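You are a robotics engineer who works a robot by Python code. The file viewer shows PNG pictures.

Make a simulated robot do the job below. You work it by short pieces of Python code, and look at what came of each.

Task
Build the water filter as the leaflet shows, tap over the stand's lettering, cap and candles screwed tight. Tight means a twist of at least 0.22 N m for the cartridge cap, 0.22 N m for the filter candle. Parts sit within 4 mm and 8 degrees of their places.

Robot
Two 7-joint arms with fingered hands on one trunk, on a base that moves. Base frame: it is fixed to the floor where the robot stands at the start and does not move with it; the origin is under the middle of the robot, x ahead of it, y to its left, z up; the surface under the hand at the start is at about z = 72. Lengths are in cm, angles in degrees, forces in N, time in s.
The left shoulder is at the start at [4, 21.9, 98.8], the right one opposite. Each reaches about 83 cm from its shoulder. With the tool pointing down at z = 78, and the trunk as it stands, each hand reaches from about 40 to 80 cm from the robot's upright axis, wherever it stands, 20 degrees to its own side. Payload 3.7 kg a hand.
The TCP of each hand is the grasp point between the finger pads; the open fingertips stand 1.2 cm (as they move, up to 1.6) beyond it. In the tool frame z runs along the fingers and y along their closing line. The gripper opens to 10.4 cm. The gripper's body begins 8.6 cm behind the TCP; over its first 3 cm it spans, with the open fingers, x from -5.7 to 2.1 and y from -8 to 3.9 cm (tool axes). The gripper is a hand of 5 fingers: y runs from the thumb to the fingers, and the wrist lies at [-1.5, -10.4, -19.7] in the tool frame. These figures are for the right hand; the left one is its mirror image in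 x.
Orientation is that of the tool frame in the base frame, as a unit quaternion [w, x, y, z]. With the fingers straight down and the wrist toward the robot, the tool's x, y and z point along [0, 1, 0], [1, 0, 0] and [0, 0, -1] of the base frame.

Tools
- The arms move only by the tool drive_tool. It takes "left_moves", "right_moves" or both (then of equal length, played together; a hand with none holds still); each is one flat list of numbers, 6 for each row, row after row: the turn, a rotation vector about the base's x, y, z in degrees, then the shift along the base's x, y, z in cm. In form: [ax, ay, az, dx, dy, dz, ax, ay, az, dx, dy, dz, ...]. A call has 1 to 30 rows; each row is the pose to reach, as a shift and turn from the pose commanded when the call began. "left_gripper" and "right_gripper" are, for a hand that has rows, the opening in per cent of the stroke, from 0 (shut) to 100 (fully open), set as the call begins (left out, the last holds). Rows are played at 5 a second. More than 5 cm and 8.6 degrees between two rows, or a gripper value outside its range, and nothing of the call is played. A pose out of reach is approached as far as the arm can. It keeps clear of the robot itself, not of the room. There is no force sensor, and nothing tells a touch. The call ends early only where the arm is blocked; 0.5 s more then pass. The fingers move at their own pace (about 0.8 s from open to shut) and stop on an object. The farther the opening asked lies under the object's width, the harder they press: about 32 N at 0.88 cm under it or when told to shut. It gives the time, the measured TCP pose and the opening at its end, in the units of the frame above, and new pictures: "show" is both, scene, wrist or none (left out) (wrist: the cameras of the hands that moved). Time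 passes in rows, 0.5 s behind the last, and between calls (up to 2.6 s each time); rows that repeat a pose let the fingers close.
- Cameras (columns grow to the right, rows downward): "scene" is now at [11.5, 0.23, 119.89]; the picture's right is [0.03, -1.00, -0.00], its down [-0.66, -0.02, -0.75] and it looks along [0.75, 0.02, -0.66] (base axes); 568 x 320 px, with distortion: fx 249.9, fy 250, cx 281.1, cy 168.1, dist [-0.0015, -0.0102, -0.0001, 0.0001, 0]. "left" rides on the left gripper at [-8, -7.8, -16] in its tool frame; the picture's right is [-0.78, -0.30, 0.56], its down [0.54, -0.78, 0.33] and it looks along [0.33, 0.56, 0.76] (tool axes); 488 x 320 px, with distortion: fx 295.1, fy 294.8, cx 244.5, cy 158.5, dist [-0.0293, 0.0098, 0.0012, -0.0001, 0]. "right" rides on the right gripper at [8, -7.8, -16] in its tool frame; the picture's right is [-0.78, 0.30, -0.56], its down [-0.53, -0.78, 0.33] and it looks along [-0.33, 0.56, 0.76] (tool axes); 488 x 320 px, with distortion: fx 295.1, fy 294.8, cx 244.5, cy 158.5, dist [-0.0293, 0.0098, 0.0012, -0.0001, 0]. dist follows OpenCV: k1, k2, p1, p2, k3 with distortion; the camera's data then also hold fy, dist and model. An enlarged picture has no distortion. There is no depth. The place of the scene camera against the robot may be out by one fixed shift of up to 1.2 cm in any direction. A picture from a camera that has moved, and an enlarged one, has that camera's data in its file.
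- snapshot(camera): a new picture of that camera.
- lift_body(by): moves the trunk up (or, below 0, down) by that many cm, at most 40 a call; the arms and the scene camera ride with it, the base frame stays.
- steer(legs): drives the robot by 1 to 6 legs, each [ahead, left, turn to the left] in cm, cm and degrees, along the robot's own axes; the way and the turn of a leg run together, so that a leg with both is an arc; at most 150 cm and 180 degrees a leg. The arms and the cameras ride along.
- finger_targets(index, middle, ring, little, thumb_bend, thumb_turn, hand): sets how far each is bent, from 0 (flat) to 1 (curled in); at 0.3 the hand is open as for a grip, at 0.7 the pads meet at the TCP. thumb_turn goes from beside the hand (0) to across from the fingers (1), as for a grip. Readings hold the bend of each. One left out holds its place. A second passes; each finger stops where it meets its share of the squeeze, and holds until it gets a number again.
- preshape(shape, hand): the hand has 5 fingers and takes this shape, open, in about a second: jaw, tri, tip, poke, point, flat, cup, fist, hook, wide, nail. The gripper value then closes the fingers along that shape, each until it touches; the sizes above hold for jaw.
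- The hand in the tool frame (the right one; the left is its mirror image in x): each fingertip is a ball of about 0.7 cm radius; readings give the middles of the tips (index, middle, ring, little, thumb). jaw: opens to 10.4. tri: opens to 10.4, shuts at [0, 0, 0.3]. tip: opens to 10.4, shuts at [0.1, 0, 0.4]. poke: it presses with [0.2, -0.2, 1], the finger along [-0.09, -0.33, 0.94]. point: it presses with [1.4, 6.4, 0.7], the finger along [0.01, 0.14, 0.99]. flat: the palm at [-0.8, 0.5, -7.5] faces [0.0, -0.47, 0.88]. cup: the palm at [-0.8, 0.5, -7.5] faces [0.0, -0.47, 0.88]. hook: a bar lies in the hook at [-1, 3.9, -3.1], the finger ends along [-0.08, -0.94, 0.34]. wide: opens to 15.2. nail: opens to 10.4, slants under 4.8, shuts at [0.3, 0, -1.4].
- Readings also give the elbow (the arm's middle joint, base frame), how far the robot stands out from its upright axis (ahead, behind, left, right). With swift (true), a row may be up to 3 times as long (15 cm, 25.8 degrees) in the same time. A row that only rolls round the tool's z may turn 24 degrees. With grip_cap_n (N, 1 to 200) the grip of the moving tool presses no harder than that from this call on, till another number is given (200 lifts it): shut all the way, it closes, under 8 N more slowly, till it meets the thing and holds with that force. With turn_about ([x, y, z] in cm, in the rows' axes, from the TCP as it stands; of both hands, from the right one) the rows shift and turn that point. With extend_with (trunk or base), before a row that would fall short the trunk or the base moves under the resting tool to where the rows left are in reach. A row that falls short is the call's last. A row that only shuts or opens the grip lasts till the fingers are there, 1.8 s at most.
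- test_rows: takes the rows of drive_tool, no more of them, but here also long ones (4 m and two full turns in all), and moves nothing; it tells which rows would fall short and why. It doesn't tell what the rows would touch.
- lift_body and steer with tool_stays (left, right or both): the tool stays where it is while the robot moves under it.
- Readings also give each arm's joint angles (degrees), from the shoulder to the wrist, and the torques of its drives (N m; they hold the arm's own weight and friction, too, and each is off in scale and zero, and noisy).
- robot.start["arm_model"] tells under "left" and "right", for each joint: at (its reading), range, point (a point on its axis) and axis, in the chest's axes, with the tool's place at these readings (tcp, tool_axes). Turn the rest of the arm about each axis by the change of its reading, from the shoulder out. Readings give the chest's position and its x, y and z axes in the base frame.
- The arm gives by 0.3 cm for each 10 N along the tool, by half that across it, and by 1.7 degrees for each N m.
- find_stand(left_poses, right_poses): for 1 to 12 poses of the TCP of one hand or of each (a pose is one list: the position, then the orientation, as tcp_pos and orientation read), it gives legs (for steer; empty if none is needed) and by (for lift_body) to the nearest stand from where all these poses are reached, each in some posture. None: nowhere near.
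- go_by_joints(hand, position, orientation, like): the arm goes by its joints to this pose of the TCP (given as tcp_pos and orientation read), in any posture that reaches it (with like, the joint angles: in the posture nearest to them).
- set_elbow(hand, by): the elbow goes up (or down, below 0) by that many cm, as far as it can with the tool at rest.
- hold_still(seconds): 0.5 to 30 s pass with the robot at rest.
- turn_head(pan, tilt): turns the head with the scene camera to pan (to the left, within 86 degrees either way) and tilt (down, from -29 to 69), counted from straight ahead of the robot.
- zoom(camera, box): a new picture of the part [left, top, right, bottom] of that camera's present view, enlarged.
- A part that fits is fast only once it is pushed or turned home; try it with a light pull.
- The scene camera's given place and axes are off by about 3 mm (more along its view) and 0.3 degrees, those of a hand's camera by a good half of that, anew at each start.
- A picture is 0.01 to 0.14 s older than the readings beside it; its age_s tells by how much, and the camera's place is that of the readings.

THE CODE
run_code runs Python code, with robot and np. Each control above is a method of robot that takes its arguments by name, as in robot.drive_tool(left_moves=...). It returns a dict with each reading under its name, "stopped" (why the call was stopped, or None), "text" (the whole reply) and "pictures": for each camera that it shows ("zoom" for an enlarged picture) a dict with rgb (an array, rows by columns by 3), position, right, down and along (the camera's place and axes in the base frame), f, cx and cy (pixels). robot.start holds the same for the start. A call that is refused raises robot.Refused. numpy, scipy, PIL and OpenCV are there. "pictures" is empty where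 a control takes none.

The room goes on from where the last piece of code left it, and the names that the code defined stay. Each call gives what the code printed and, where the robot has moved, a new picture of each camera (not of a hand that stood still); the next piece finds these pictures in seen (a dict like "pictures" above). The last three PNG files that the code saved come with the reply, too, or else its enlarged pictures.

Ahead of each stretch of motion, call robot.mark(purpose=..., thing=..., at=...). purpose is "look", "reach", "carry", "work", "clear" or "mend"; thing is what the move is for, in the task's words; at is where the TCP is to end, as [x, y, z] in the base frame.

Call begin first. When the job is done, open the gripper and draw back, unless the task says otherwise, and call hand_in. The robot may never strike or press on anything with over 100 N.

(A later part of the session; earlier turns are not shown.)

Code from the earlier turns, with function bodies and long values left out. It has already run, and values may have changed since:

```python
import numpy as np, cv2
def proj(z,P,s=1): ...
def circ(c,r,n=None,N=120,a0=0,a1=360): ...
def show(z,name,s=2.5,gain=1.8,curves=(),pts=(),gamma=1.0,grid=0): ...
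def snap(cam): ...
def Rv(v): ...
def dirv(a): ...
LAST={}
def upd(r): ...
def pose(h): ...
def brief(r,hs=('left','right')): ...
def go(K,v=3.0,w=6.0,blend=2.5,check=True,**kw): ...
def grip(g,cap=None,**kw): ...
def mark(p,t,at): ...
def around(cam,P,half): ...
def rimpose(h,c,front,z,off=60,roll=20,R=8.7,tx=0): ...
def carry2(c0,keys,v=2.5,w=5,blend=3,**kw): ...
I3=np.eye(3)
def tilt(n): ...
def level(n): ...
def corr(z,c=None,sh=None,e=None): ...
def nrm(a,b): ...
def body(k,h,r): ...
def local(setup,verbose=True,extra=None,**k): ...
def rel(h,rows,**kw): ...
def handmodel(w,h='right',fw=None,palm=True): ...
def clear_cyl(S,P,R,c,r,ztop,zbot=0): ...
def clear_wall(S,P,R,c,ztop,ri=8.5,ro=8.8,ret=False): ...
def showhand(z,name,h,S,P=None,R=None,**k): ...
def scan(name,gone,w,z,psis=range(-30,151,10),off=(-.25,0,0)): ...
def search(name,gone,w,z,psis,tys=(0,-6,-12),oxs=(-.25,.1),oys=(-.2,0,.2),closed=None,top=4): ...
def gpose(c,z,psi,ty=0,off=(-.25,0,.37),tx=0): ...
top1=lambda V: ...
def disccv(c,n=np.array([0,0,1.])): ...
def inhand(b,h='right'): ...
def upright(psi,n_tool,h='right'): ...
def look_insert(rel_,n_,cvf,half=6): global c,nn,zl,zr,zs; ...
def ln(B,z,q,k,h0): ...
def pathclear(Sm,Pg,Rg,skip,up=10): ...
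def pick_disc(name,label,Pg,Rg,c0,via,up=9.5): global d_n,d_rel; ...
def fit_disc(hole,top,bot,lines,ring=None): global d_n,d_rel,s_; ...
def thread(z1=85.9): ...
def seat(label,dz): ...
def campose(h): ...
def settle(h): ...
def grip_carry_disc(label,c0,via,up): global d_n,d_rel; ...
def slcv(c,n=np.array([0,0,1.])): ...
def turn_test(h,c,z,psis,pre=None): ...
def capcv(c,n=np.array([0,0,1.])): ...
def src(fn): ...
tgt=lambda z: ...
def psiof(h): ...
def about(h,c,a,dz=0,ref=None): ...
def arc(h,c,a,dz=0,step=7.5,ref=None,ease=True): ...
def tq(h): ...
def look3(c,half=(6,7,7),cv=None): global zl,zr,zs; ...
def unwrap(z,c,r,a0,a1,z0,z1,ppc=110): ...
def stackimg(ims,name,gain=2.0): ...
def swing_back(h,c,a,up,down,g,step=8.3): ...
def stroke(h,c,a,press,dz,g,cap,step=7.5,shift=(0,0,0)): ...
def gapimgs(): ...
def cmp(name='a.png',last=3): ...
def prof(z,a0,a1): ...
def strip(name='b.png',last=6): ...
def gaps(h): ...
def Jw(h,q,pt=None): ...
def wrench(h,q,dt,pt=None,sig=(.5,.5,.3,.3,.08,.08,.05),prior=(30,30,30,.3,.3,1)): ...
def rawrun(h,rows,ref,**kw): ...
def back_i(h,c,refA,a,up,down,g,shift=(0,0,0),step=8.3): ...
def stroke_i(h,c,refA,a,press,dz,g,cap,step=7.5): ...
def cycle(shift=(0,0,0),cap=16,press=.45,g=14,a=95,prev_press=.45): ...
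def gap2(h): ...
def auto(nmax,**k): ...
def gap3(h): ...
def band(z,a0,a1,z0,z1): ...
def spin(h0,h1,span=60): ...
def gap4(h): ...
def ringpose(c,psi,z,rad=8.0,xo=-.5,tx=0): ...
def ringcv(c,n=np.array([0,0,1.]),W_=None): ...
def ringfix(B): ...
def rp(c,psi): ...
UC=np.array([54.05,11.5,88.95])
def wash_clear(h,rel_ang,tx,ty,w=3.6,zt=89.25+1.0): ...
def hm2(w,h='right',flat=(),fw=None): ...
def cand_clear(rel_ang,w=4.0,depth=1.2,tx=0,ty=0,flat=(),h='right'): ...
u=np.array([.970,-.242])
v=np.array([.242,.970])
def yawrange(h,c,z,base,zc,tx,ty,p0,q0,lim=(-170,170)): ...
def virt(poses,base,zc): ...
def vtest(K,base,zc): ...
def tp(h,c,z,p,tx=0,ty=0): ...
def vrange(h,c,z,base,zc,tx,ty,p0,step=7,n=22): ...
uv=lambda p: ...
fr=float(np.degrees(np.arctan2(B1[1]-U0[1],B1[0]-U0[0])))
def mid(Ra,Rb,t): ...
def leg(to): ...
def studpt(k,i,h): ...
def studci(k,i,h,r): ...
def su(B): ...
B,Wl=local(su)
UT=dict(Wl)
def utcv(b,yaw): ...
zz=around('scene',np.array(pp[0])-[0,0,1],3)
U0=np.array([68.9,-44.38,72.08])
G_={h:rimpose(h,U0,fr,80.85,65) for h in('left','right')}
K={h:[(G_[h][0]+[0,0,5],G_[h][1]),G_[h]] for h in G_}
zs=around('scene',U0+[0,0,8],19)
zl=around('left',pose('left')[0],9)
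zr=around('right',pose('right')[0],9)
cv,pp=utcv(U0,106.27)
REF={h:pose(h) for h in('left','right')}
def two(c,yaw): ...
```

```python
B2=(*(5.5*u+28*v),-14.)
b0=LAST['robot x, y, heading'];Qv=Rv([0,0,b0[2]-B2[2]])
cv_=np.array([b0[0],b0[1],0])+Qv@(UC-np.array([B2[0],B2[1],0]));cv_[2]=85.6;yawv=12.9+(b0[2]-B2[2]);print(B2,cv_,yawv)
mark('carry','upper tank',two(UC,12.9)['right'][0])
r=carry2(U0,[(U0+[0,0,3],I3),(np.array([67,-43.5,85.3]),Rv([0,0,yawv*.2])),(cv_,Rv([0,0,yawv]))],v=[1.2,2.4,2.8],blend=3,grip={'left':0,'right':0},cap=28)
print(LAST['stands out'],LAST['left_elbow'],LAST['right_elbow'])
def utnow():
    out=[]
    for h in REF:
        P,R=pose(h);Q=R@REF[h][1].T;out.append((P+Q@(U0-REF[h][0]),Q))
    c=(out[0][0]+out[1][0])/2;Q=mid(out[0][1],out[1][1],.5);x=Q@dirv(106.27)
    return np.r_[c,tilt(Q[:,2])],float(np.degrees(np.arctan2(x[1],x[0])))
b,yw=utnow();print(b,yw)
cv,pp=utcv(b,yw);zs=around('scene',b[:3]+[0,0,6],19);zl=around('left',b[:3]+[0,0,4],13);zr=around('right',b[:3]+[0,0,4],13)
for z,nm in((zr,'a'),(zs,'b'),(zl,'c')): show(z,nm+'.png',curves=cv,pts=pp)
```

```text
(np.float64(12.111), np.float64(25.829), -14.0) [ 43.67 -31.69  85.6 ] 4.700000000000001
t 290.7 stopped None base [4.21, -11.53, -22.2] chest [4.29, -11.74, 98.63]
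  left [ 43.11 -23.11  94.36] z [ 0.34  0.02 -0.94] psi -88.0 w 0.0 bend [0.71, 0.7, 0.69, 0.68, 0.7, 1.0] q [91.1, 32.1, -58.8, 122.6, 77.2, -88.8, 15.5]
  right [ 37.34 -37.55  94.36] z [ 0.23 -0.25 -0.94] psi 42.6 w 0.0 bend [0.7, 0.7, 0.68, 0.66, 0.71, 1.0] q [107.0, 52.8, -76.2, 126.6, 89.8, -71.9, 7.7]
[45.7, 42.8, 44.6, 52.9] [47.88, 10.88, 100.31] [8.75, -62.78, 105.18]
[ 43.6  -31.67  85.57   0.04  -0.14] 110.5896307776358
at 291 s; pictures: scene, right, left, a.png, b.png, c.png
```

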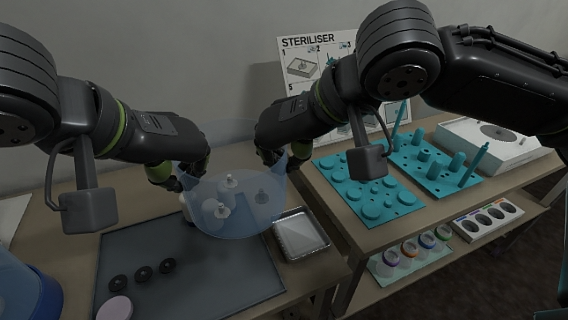

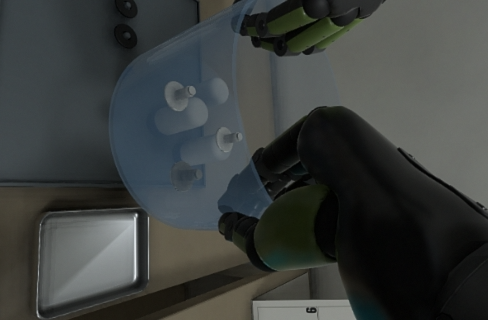

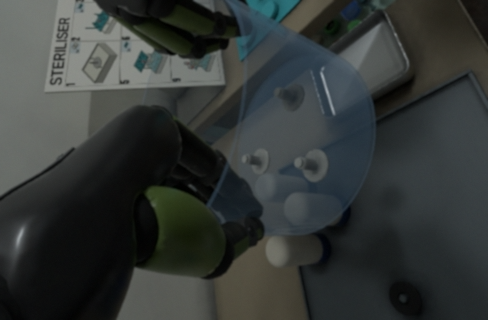

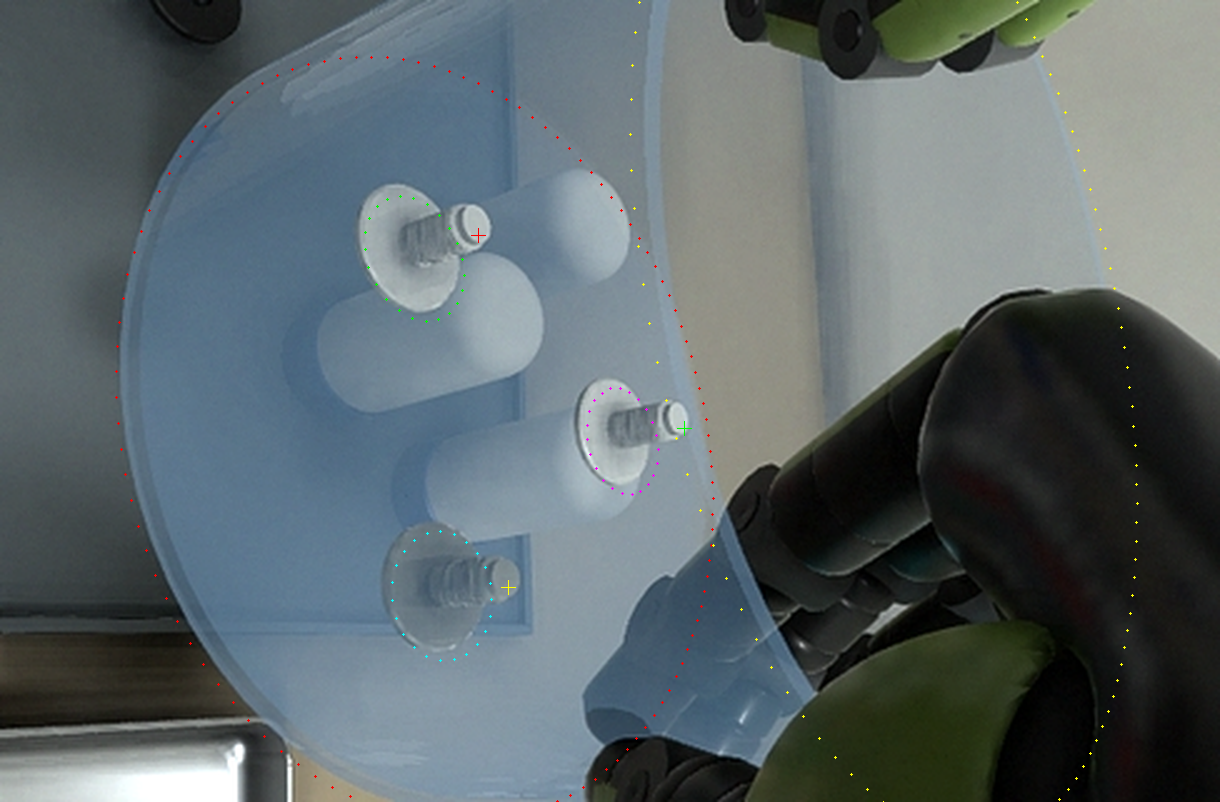

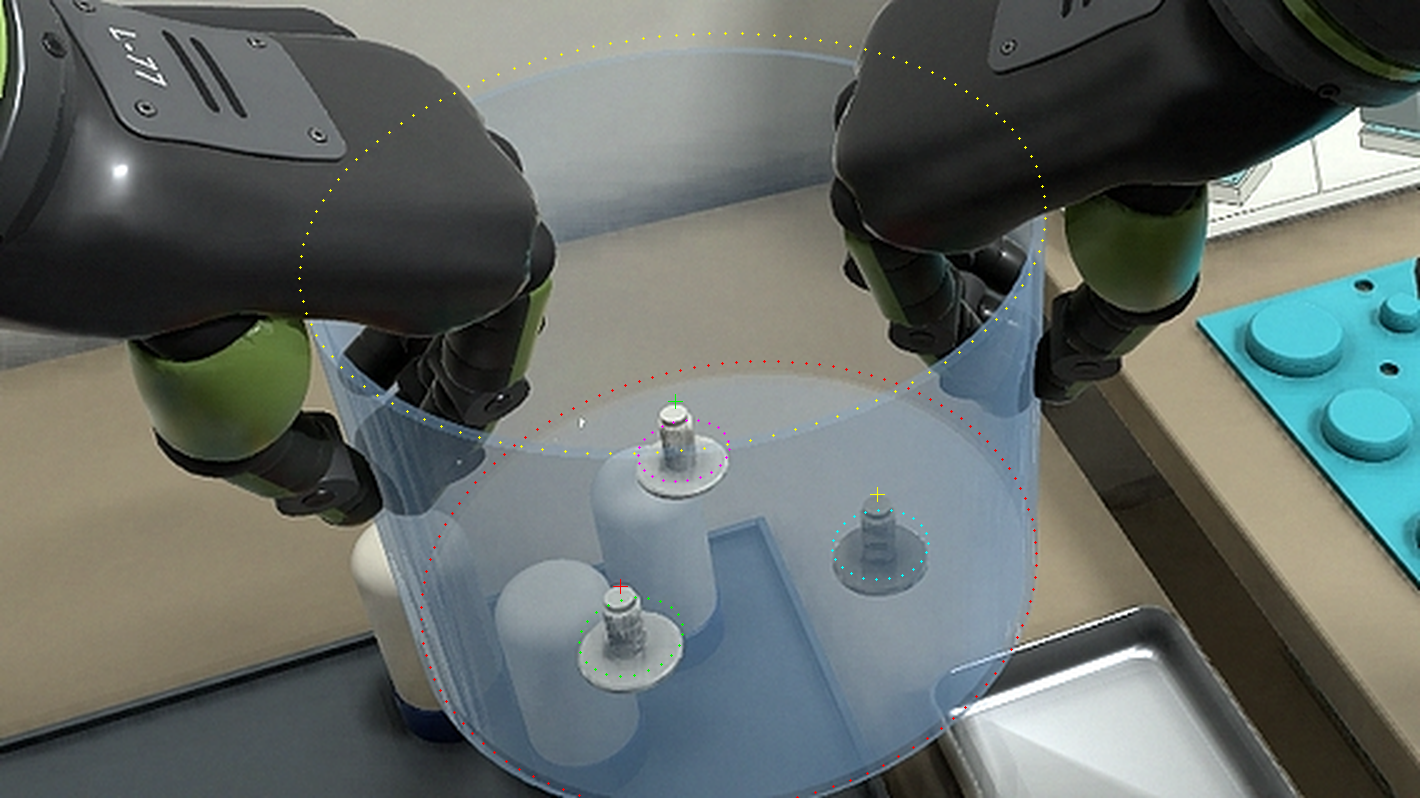

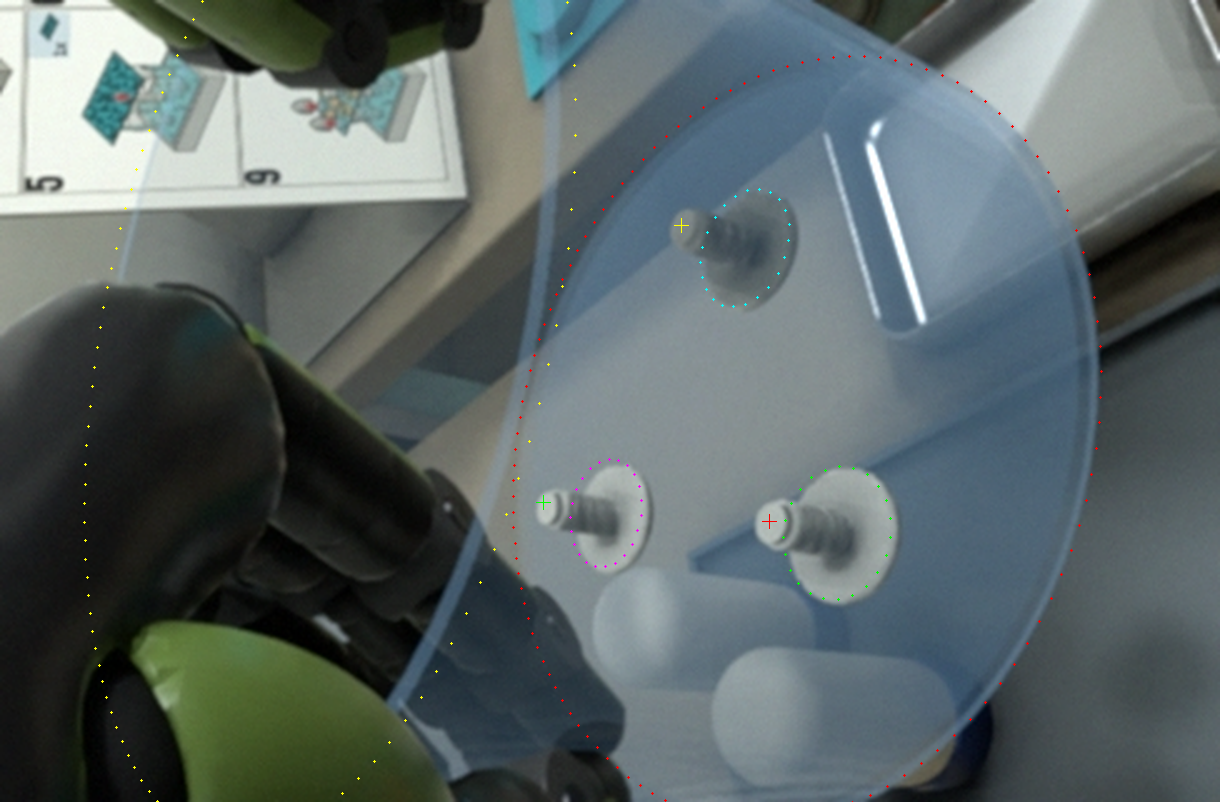

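```python
zl0=dict(robot.start['pictures']['left']);zl0['cam']='left';zl0=corr(zl0)
foot=[np.array([[*(a*u+b_*v),0] for a in np.linspace(-37,28,14)]) for b_ in(27,42,57)]
def vis(z):
    X=np.concatenate(foot);ok=((X-z['position'])@z['along'])>1;zz={k:z[k] for k in z if k!='dist'};q=proj(zz,X);H,W_=z['rgb'].shape[:2]
    return int((ok&(q[:,0]>0)&(q[:,0]<W_)&(q[:,1]>0)&(q[:,1]<H)).sum())
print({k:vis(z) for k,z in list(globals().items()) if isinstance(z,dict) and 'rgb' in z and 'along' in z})
show(zl0,'a.png',gain=3)
```

```text
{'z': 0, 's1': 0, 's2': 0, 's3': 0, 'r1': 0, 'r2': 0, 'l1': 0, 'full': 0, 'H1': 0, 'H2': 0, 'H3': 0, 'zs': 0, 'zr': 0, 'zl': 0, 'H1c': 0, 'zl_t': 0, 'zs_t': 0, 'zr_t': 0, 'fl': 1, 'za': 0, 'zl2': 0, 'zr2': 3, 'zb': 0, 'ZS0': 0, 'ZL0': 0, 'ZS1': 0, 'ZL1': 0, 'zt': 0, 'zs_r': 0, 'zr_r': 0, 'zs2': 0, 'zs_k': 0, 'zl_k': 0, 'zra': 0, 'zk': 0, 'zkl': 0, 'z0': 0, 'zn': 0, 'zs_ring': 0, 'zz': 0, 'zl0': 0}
at 291 s; pictures: a.png
```

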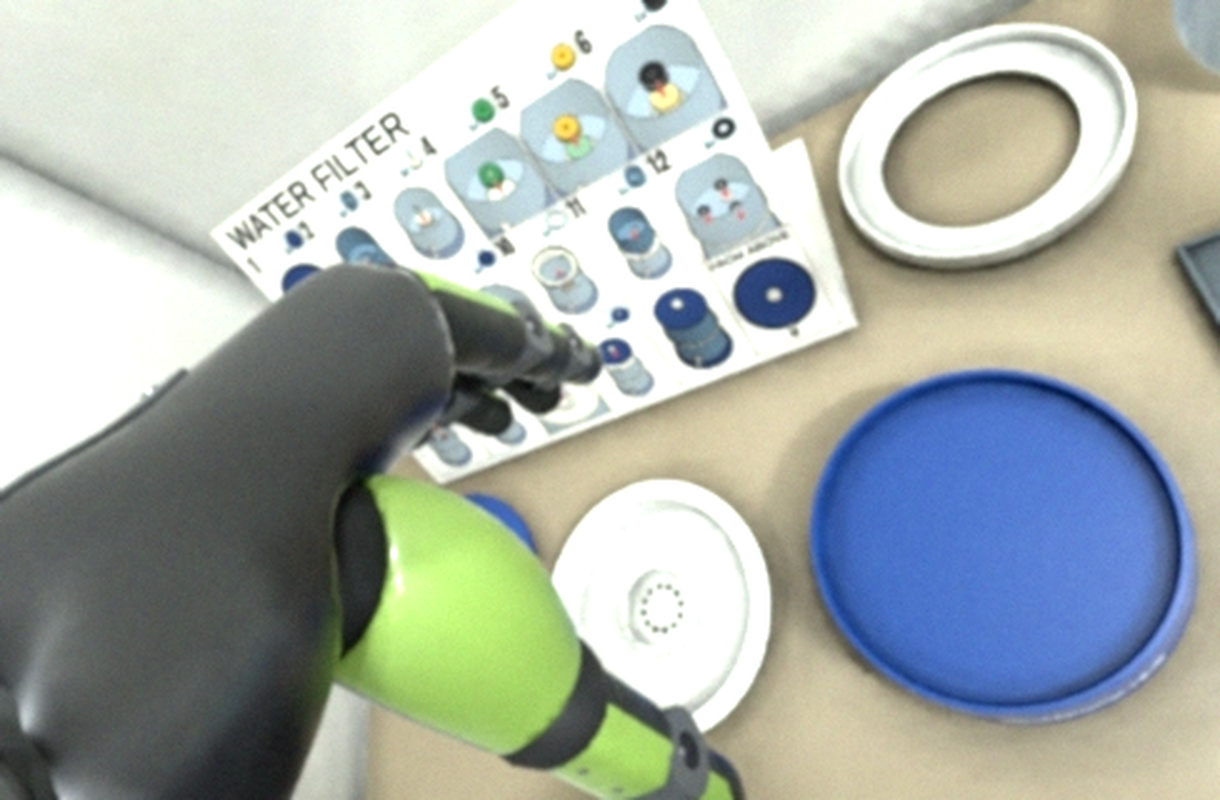

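```python
r=upd(robot.lift_body(by=8));brief(r)
mark('look','upper tank',two(UC,12.9)['right'][0])
r=upd(robot.turn_head(pan=80,tilt=58));zn=snap('scene');show(zn,'a.png',gain=2.2,gamma=.8,curves=foot)
```

```text
t 292.4 stopped None base [4.21, -11.53, -22.2] chest [4.38, -11.48, 106.48]
  left [ 43.11 -23.13 102.2 ] z [ 0.34  0.02 -0.94] psi -88.1 w 0.0 bend [0.71, 0.7, 0.69, 0.68, 0.7, 1.0] q [91.2, 32.3, -59.1, 122.8, 77.2, -88.6, 15.6]
  right [ 37.26 -37.46 102.2 ] z [ 0.23 -0.25 -0.94] psi 42.6 w 0.0 bend [0.7, 0.7, 0.68, 0.66, 0.71, 1.0] q [106.6, 52.8, -76.0, 126.9, 89.5, -72.0, 7.9]
at 294 s; pictures: scene, right, left, a.png
```

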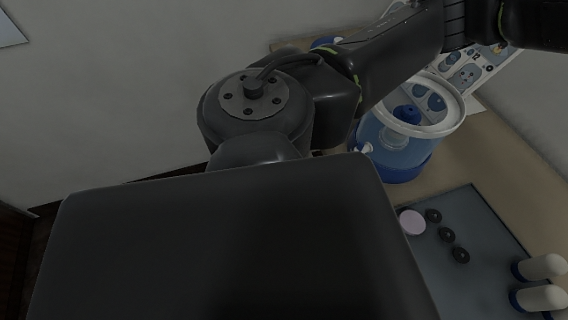

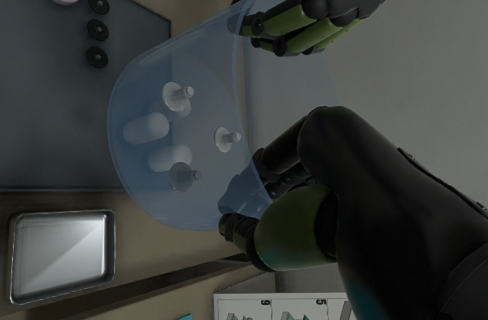

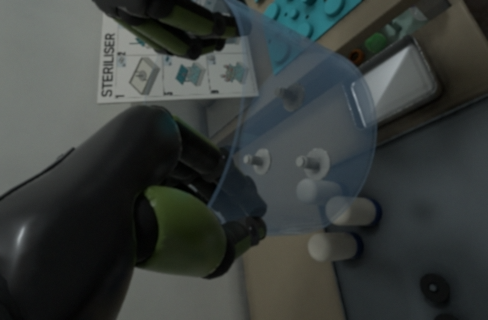

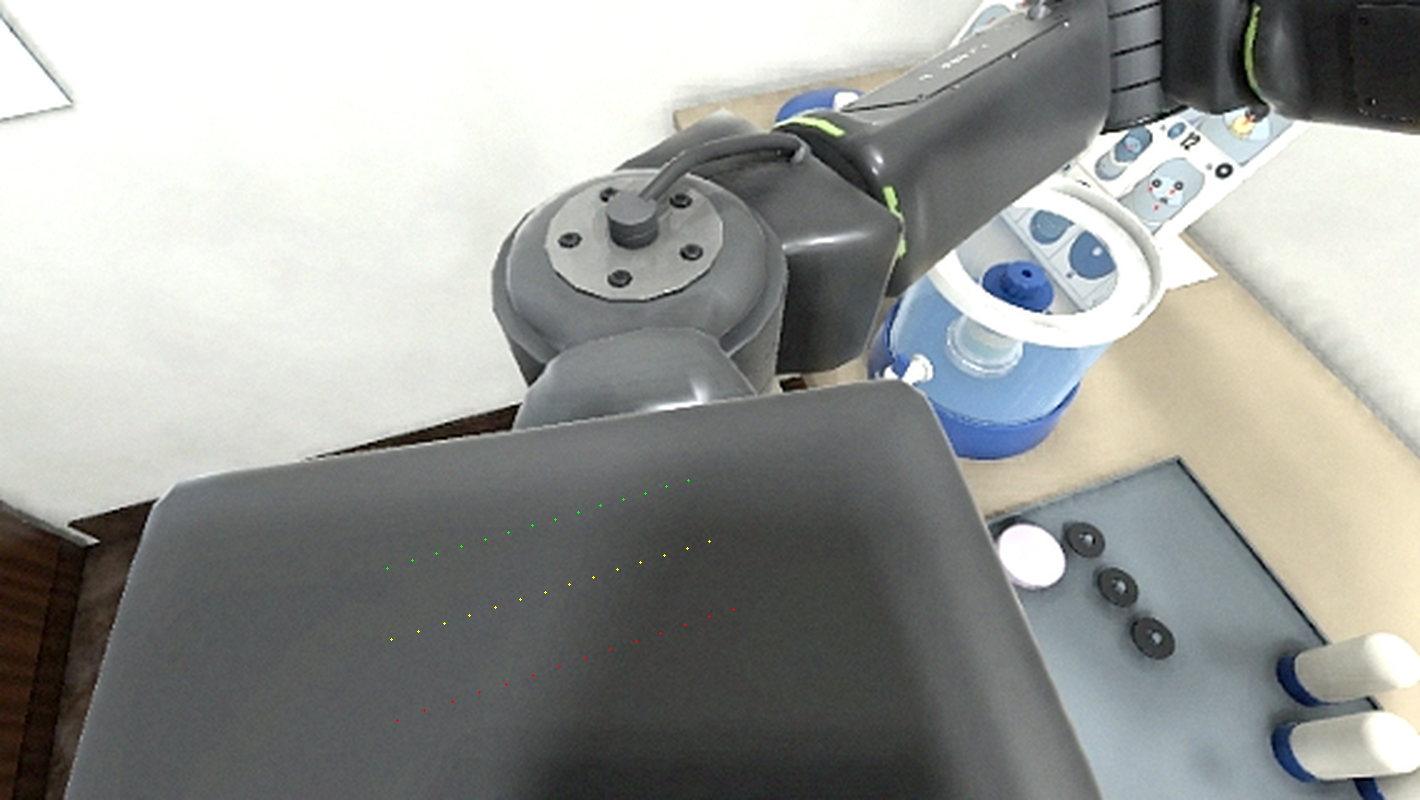

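```python
r=upd(robot.turn_head(pan=-10,tilt=44))
mark('carry','upper tank',two(UC,12.9)['right'][0])
print(leg(B2))
r=upd(robot.steer(legs=[leg(B2)]));brief(r);print(r['stopped'],LAST['stands out'])
b,yw=utnow();print(b,yw)
cv,pp=utcv(b,yw);cv=cv+ringcv(UC)[:2]
zs=around('scene',b[:3]+[0,0,1],20);zl=around('left',b[:3]+[0,0,-1],14);zr=around('right',b[:3]+[0,0,-1],14)
for z,nm in((zr,'a'),(zs,'b'),(zl,'c')): show(z,nm+'.png',curves=cv,pts=pp)
```

```text
[-4.090520887683492, 38.00050116397392, 8.2]
t 299.1 stopped None base [12.31, 26.4, -14.2] chest [12.49, 26.26, 106.58]
  left [ 52.42  20.19 102.18] z [ 0.34  0.06 -0.94] psi -79.8 w 0.0 bend [0.71, 0.7, 0.7, 0.69, 0.7, 1.0] q [91.3, 32.1, -59.1, 122.9, 77.2, -88.6, 15.7]
  right [ 48.95   5.17 102.24] z [ 0.27 -0.21 -0.94] psi 51.2 w 0.0 bend [0.7, 0.7, 0.68, 0.66, 0.71, 1.0] q [106.7, 52.7, -75.9, 126.6, 89.8, -72.1, 7.4]
None [45.8, 39.7, 44.5, 53.0]
[54.19 11.84 93.43 -0.01 -0.06] 118.96576532942665
at 299 s; pictures: scene, right, left, a.png, b.png, c.png
```

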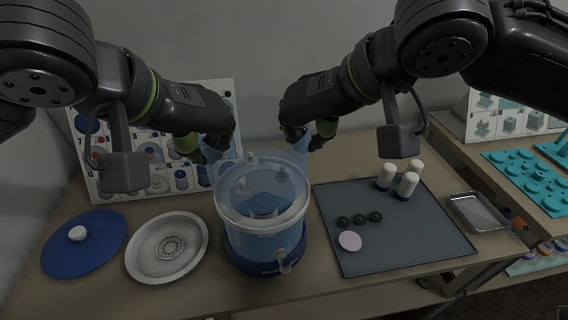

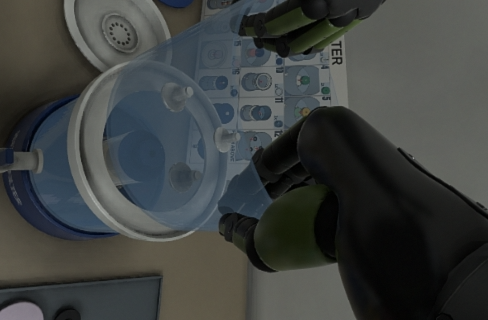

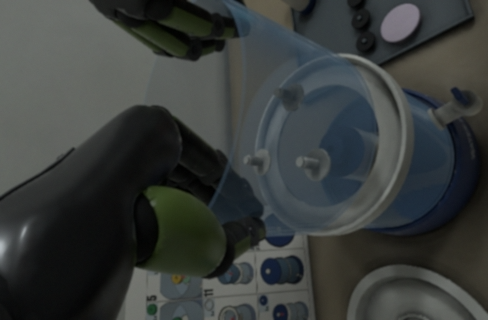

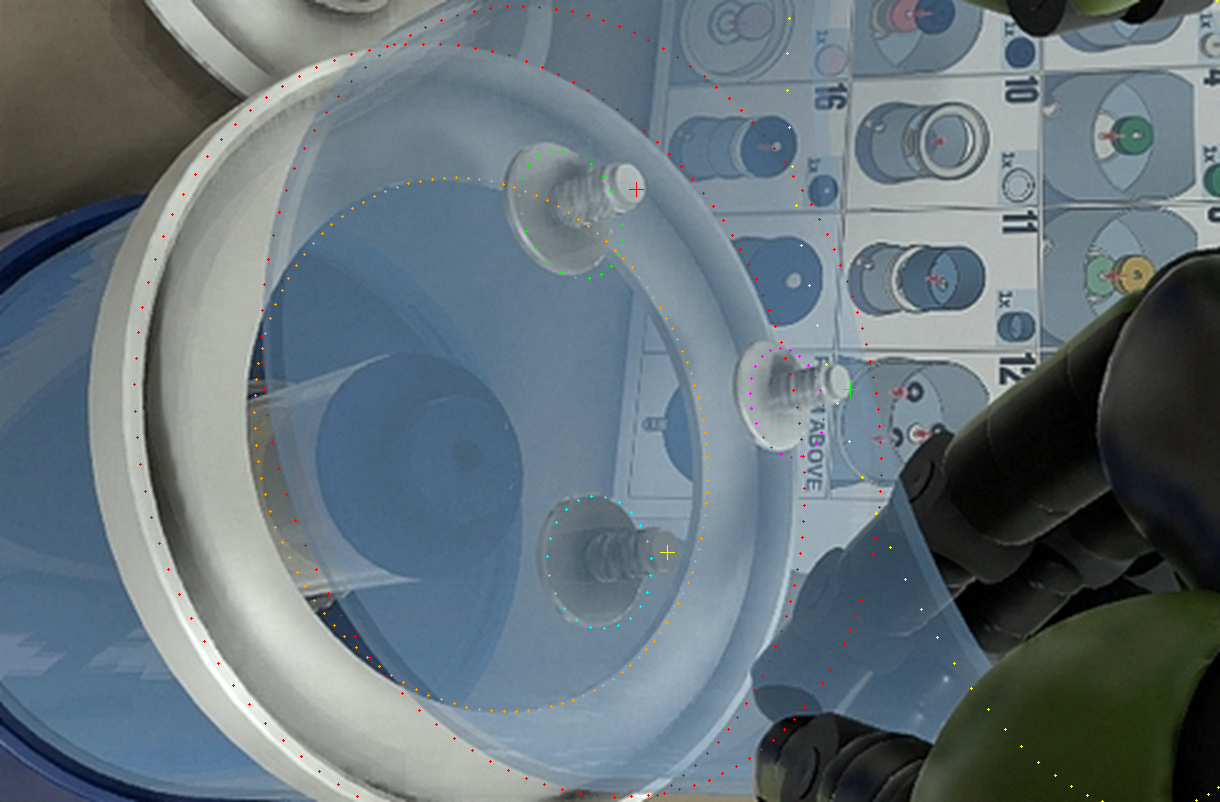

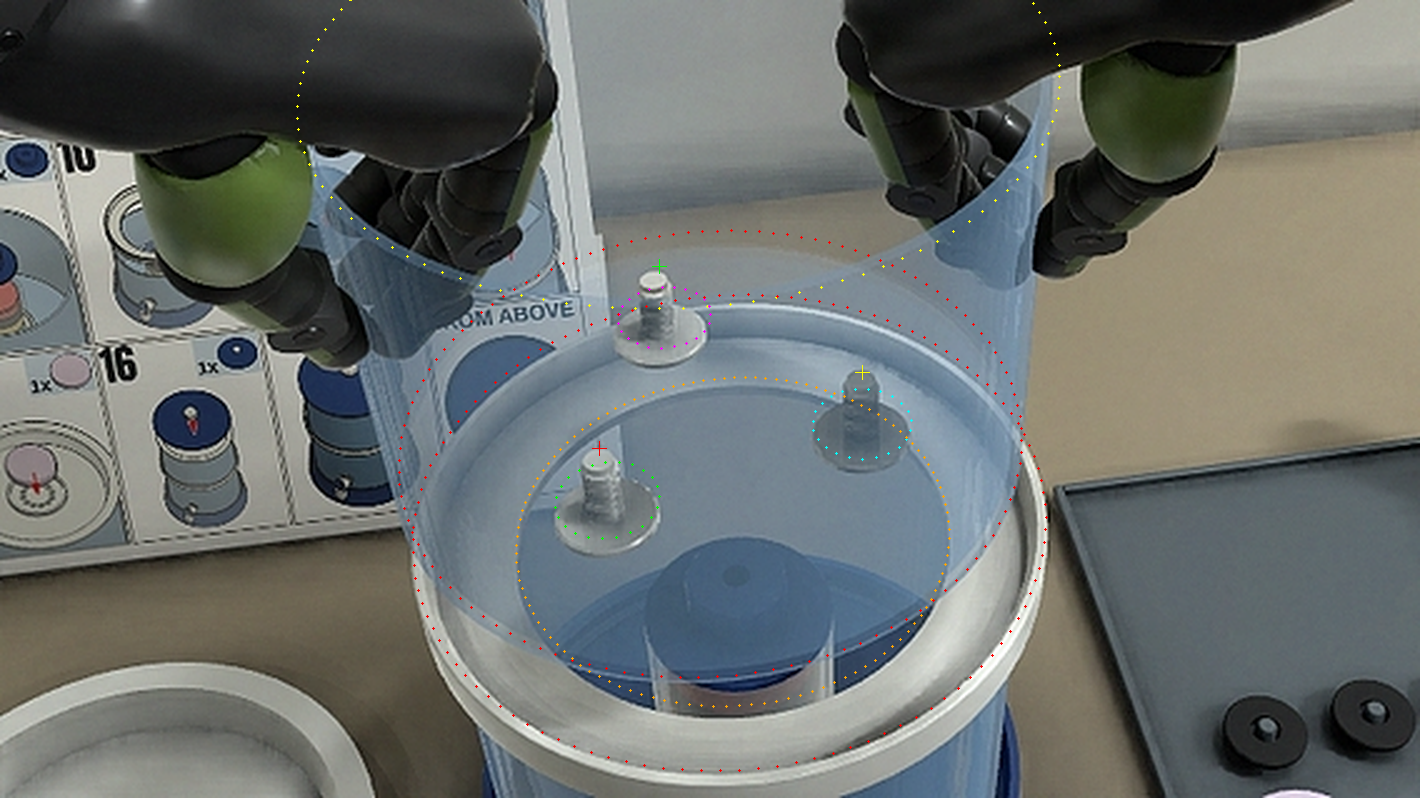

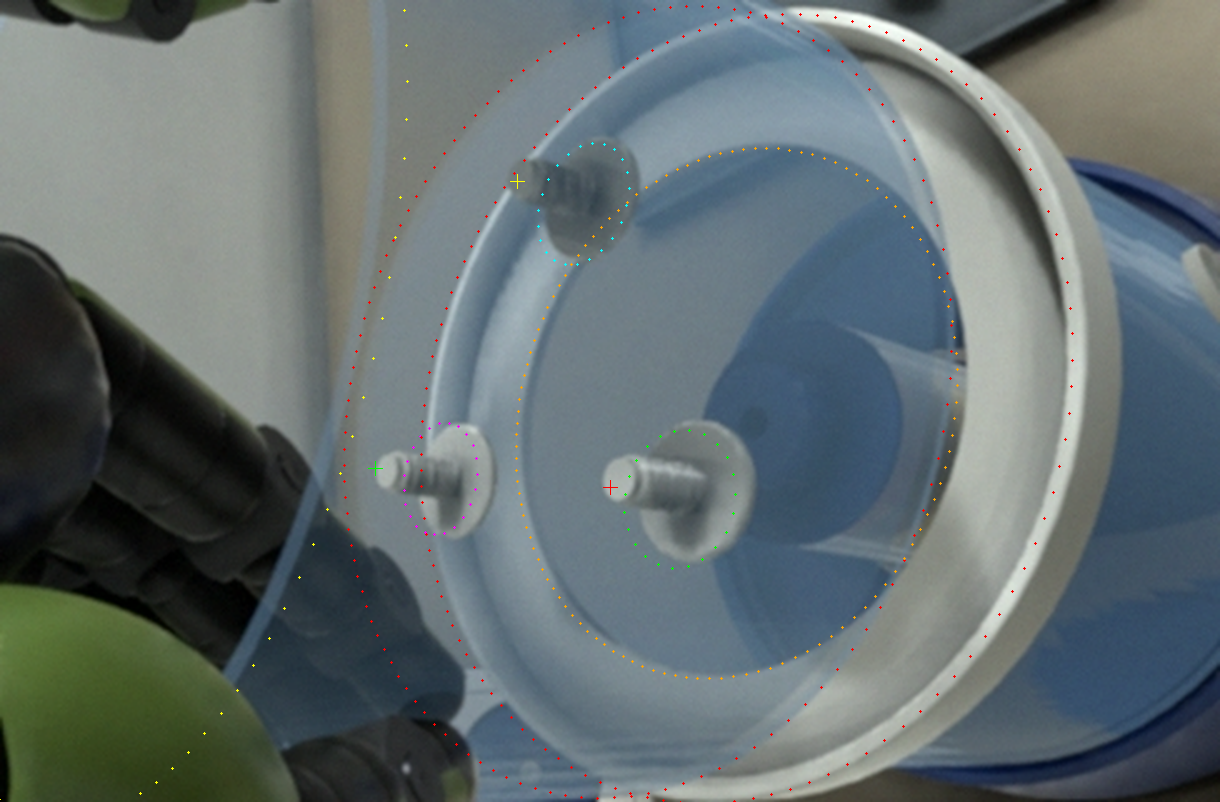

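```python
def utfix(B,s=1):
    for k in('sr','sh','fh','fr'):B.var(k,UT[k],.03*s)
    B.var('H',12.1,.1*s);B.var('R',8.79,.03*s)
def su(B):
    B.var('ut',b);B.var('utyaw',yw);utfix(B);ringfix(B);B.var('rg',[*UC,0,0],[1,1,1,.5,.5])
    for z,pp in((zr,[(626,184),(667,551),(838,384)]),(zs,[(598,461),(861,380),(653,280)]),(zl,[(620,478),(523,178),(389,470)])):
        for i,q in enumerate(pp):B.pt(z,q,studpt('ut',i,'sh'),sig=1.2 if (i==1) else .6)
    B.ci(zs,[(555,517),(572,543),(606,552),(645,540),(660,512),(635,478)],studci('ut',0,'fh','fr'),name='f0 s')
    B.ci(zs,[(813,434),(830,461),(862,468),(897,457),(910,432),(890,405)],studci('ut',1,'fh','fr'),name='f1 s')
    B.ci(zs,[(615,335),(632,357),(661,363),(695,353),(706,332),(685,308)],studci('ut',2,'fh','fr'),name='f2 s')
    B.ci(zs,[(335,215),(385,256),(450,285),(520,303),(900,263),(960,223),(1010,170)],body('ut','H','R'),name='rim s')
    B.ci(zs,[(480,630),(540,660),(620,681),(700,684),(790,673),(870,645),(940,600)],body('ut',0,'R'),name='bot s')
    B.ci(zr,[(895,490),(925,570),(965,640)],body('ut','H','R'),name='rim r')
    B.ci(zl,[(385,10),(386,120),(376,240),(355,360),(325,470),(280,590),(240,672)],body('ut','H','R'),name='rim l')
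    B.ci(zr,[(335,80),(290,160),(267,250),(262,330),(270,420)],body('ut',0,'R'),name='bot r')
    B.ci(zl,[(880,85),(925,170),(952,270),(961,360),(950,470),(905,580),(850,660)],body('ut',0,'R'),name='bot l')
    # ring
    B.ci(zs,[(540,635),(580,677),(650,708),(730,716),(810,703),(880,667),(925,620),(740,386),(660,396),(830,400),(900,445)],body('rg',0,'ri'),name='s in')
    B.ci(zs,[(425,640),(470,700),(540,755),(610,785),(900,780),(970,725),(1025,640)],body('rg','hb','ro'),name='s low')
    B.ci(zs,[(740,302),(820,312),(900,340),(970,385),(1025,450),(1048,520),(560,348),(490,400)],body('rg','ht','ro'),name='s top')
    B.ci(zr,[(248,385),(255,480),(290,575),(345,645),(400,683),(450,181),(380,192),(310,240)],body('rg',0,'ri'),name='r in')
    B.ci(zr,[(150,190),(105,290),(89,390),(100,520),(145,650),(210,745),(260,790)],body('rg','hb','ro'),name='r low')
    B.ci(zr,[(260,97),(340,55),(430,44),(530,62),(700,190),(760,300),(797,500),(785,620)],body('rg','ht','ro'),name='r top')
    B.ci(zl,[(967,380),(955,470),(920,560),(860,630),(780,672),(700,678),(620,650),(560,585),(770,149),(850,165)],body('rg',0,'ri'),name='l in')
    B.ci(zl,[(1070,160),(1108,255),(1122,360),(1110,480),(1070,600),(1000,700),(920,765)],body('rg','hb','ro'),name='l low')
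    B.ci(zl,[(820,7),(900,22),(980,75),(620,65),(545,135),(490,215),(450,300),(428,400)],body('rg','ht','ro'),name='l top')
B,Wl=local(su);b1=Wl['ut'];yw1=Wl['utyaw'][0];rg=Wl['rg']
for k in('sr','sh','fh','fr','H','R'):UT[k]=Wl[k]
cv,pp=utcv(b1,yw1);cv=cv+ringcv(rg[:3])[:3]
for z,nm in((zr,'a'),(zs,'b'),(zl,'c')): show(B.view(z),nm+'.png',curves=cv,pts=pp)
```

```text
cost 215.4 n 181
  ut [53.73 12.02 93.65  1.47  0.03] +- [0.05 0.04 0.06 0.17 0.09]
  utyaw [120.21] +- [0.18]
  sr [4.27] +- [0.01]
  sh [2.53] +- [0.02]
  fh [0.58] +- [0.02]
  fr [1.38] +- [0.01]
  H [12.07] +- [0.05]
  R [8.71] +- [0.02]
  ri [6.57] +- [0.01]
  ro [9.45] +- [0.01]
  rw [9.08] +- [0.01]
  ht [1.2] +- [0.01]
  hb [-0.32] +- [0.01]
  hi [-0.4] +- [0.01]
  rg [53.78 11.58 89.01  0.1  -0.02] +- [0.05 0.04 0.06 0.18 0.17]
  worst [('scene', 's low', 4.1), ('right', 'r low', 3.6), ('left', 'l low', 1.9), ('scene', 'rim s', 1.6), ('left', 'bot l', 1.5)]
at 299 s; pictures: a.png, b.png, c.png
```

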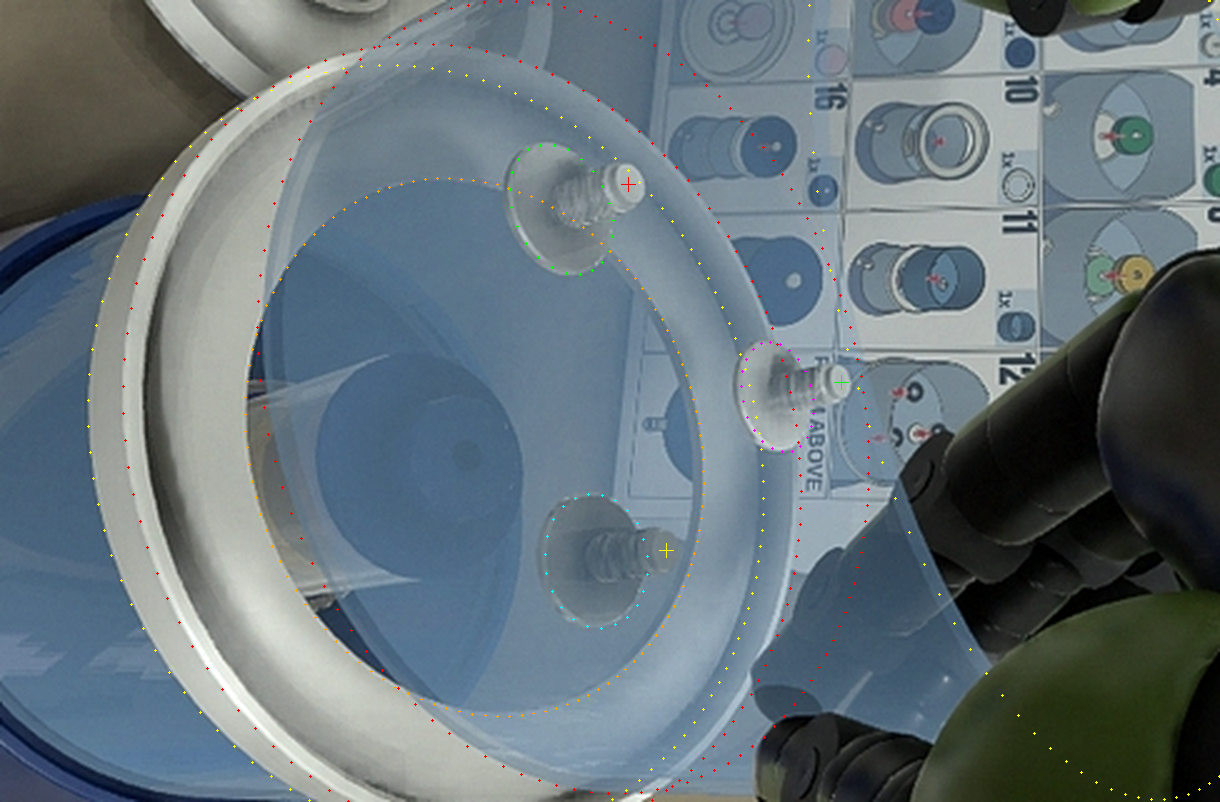

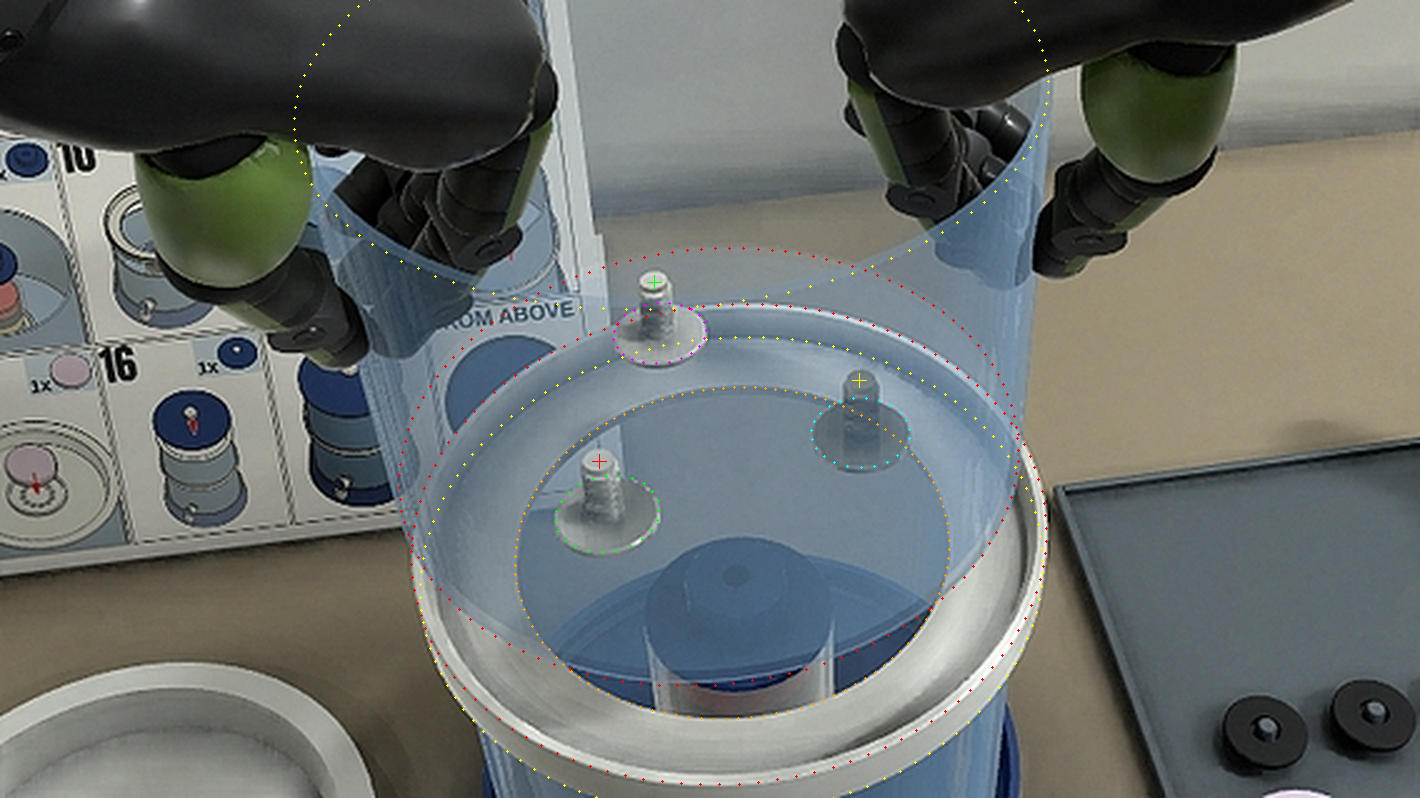

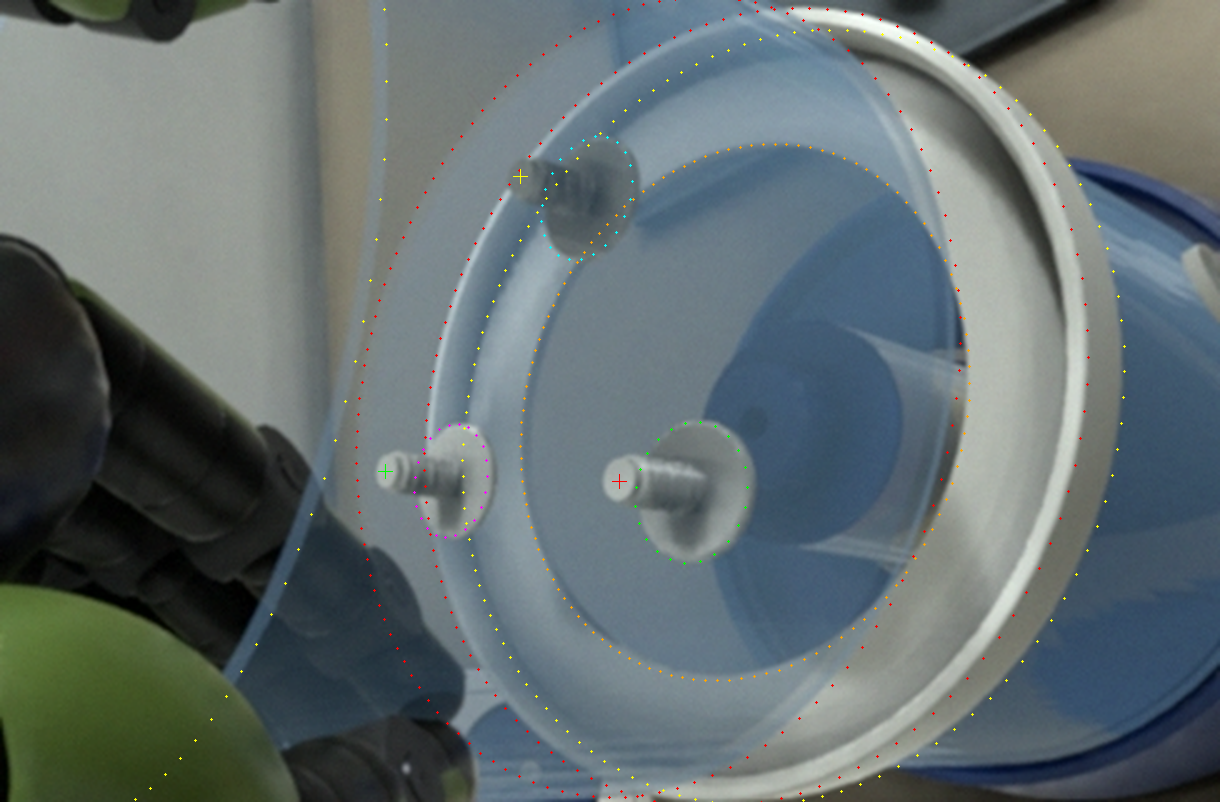

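```python
UC=np.array([53.8,11.57,89.0])
Q=Rv([0,0,119.3-yw1])@level(nrm(*b1[3:]))
r=carry2(b1[:3],[(UC+[0,0,2.9],Q),(UC+[0,0,1.75],Q)],v=[.7,.5],w=2,blend=1.5)
b=np.r_[UC+[0,0,1.75],0,0];cv,pp=utcv(b,119.3);cv=cv+ringcv(UC)[:2]
zs=around('scene',b[:3]+[0,0,1],18);zl=around('left',b[:3]+[0,0,0],14);zr=around('right',b[:3]+[0,0,0],14)
for z,nm in((zr,'a'),(zs,'b'),(zl,'c')): show(z,nm+'.png',curves=cv,pts=pp)
```

```text
t 301.0 stopped None base [12.31, 26.43, -14.2] chest [12.5, 26.45, 106.55]
  left [52.55 19.85 99.26] z [ 0.36  0.06 -0.93] psi -81.3 w 0.0 bend [0.71, 0.71, 0.7, 0.69, 0.69, 1.0] q [87.6, 32.7, -61.7, 125.8, 71.9, -86.0, 15.3]
  right [48.63  5.08 99.37] z [ 0.28 -0.22 -0.93] psi 50.4 w 0.0 bend [0.7, 0.7, 0.68, 0.67, 0.7, 1.0] q [103.1, 55.0, -77.6, 130.9, 83.7, -69.3, 9.8]
at 301 s; pictures: scene, right, left, a.png, b.png, c.png
```

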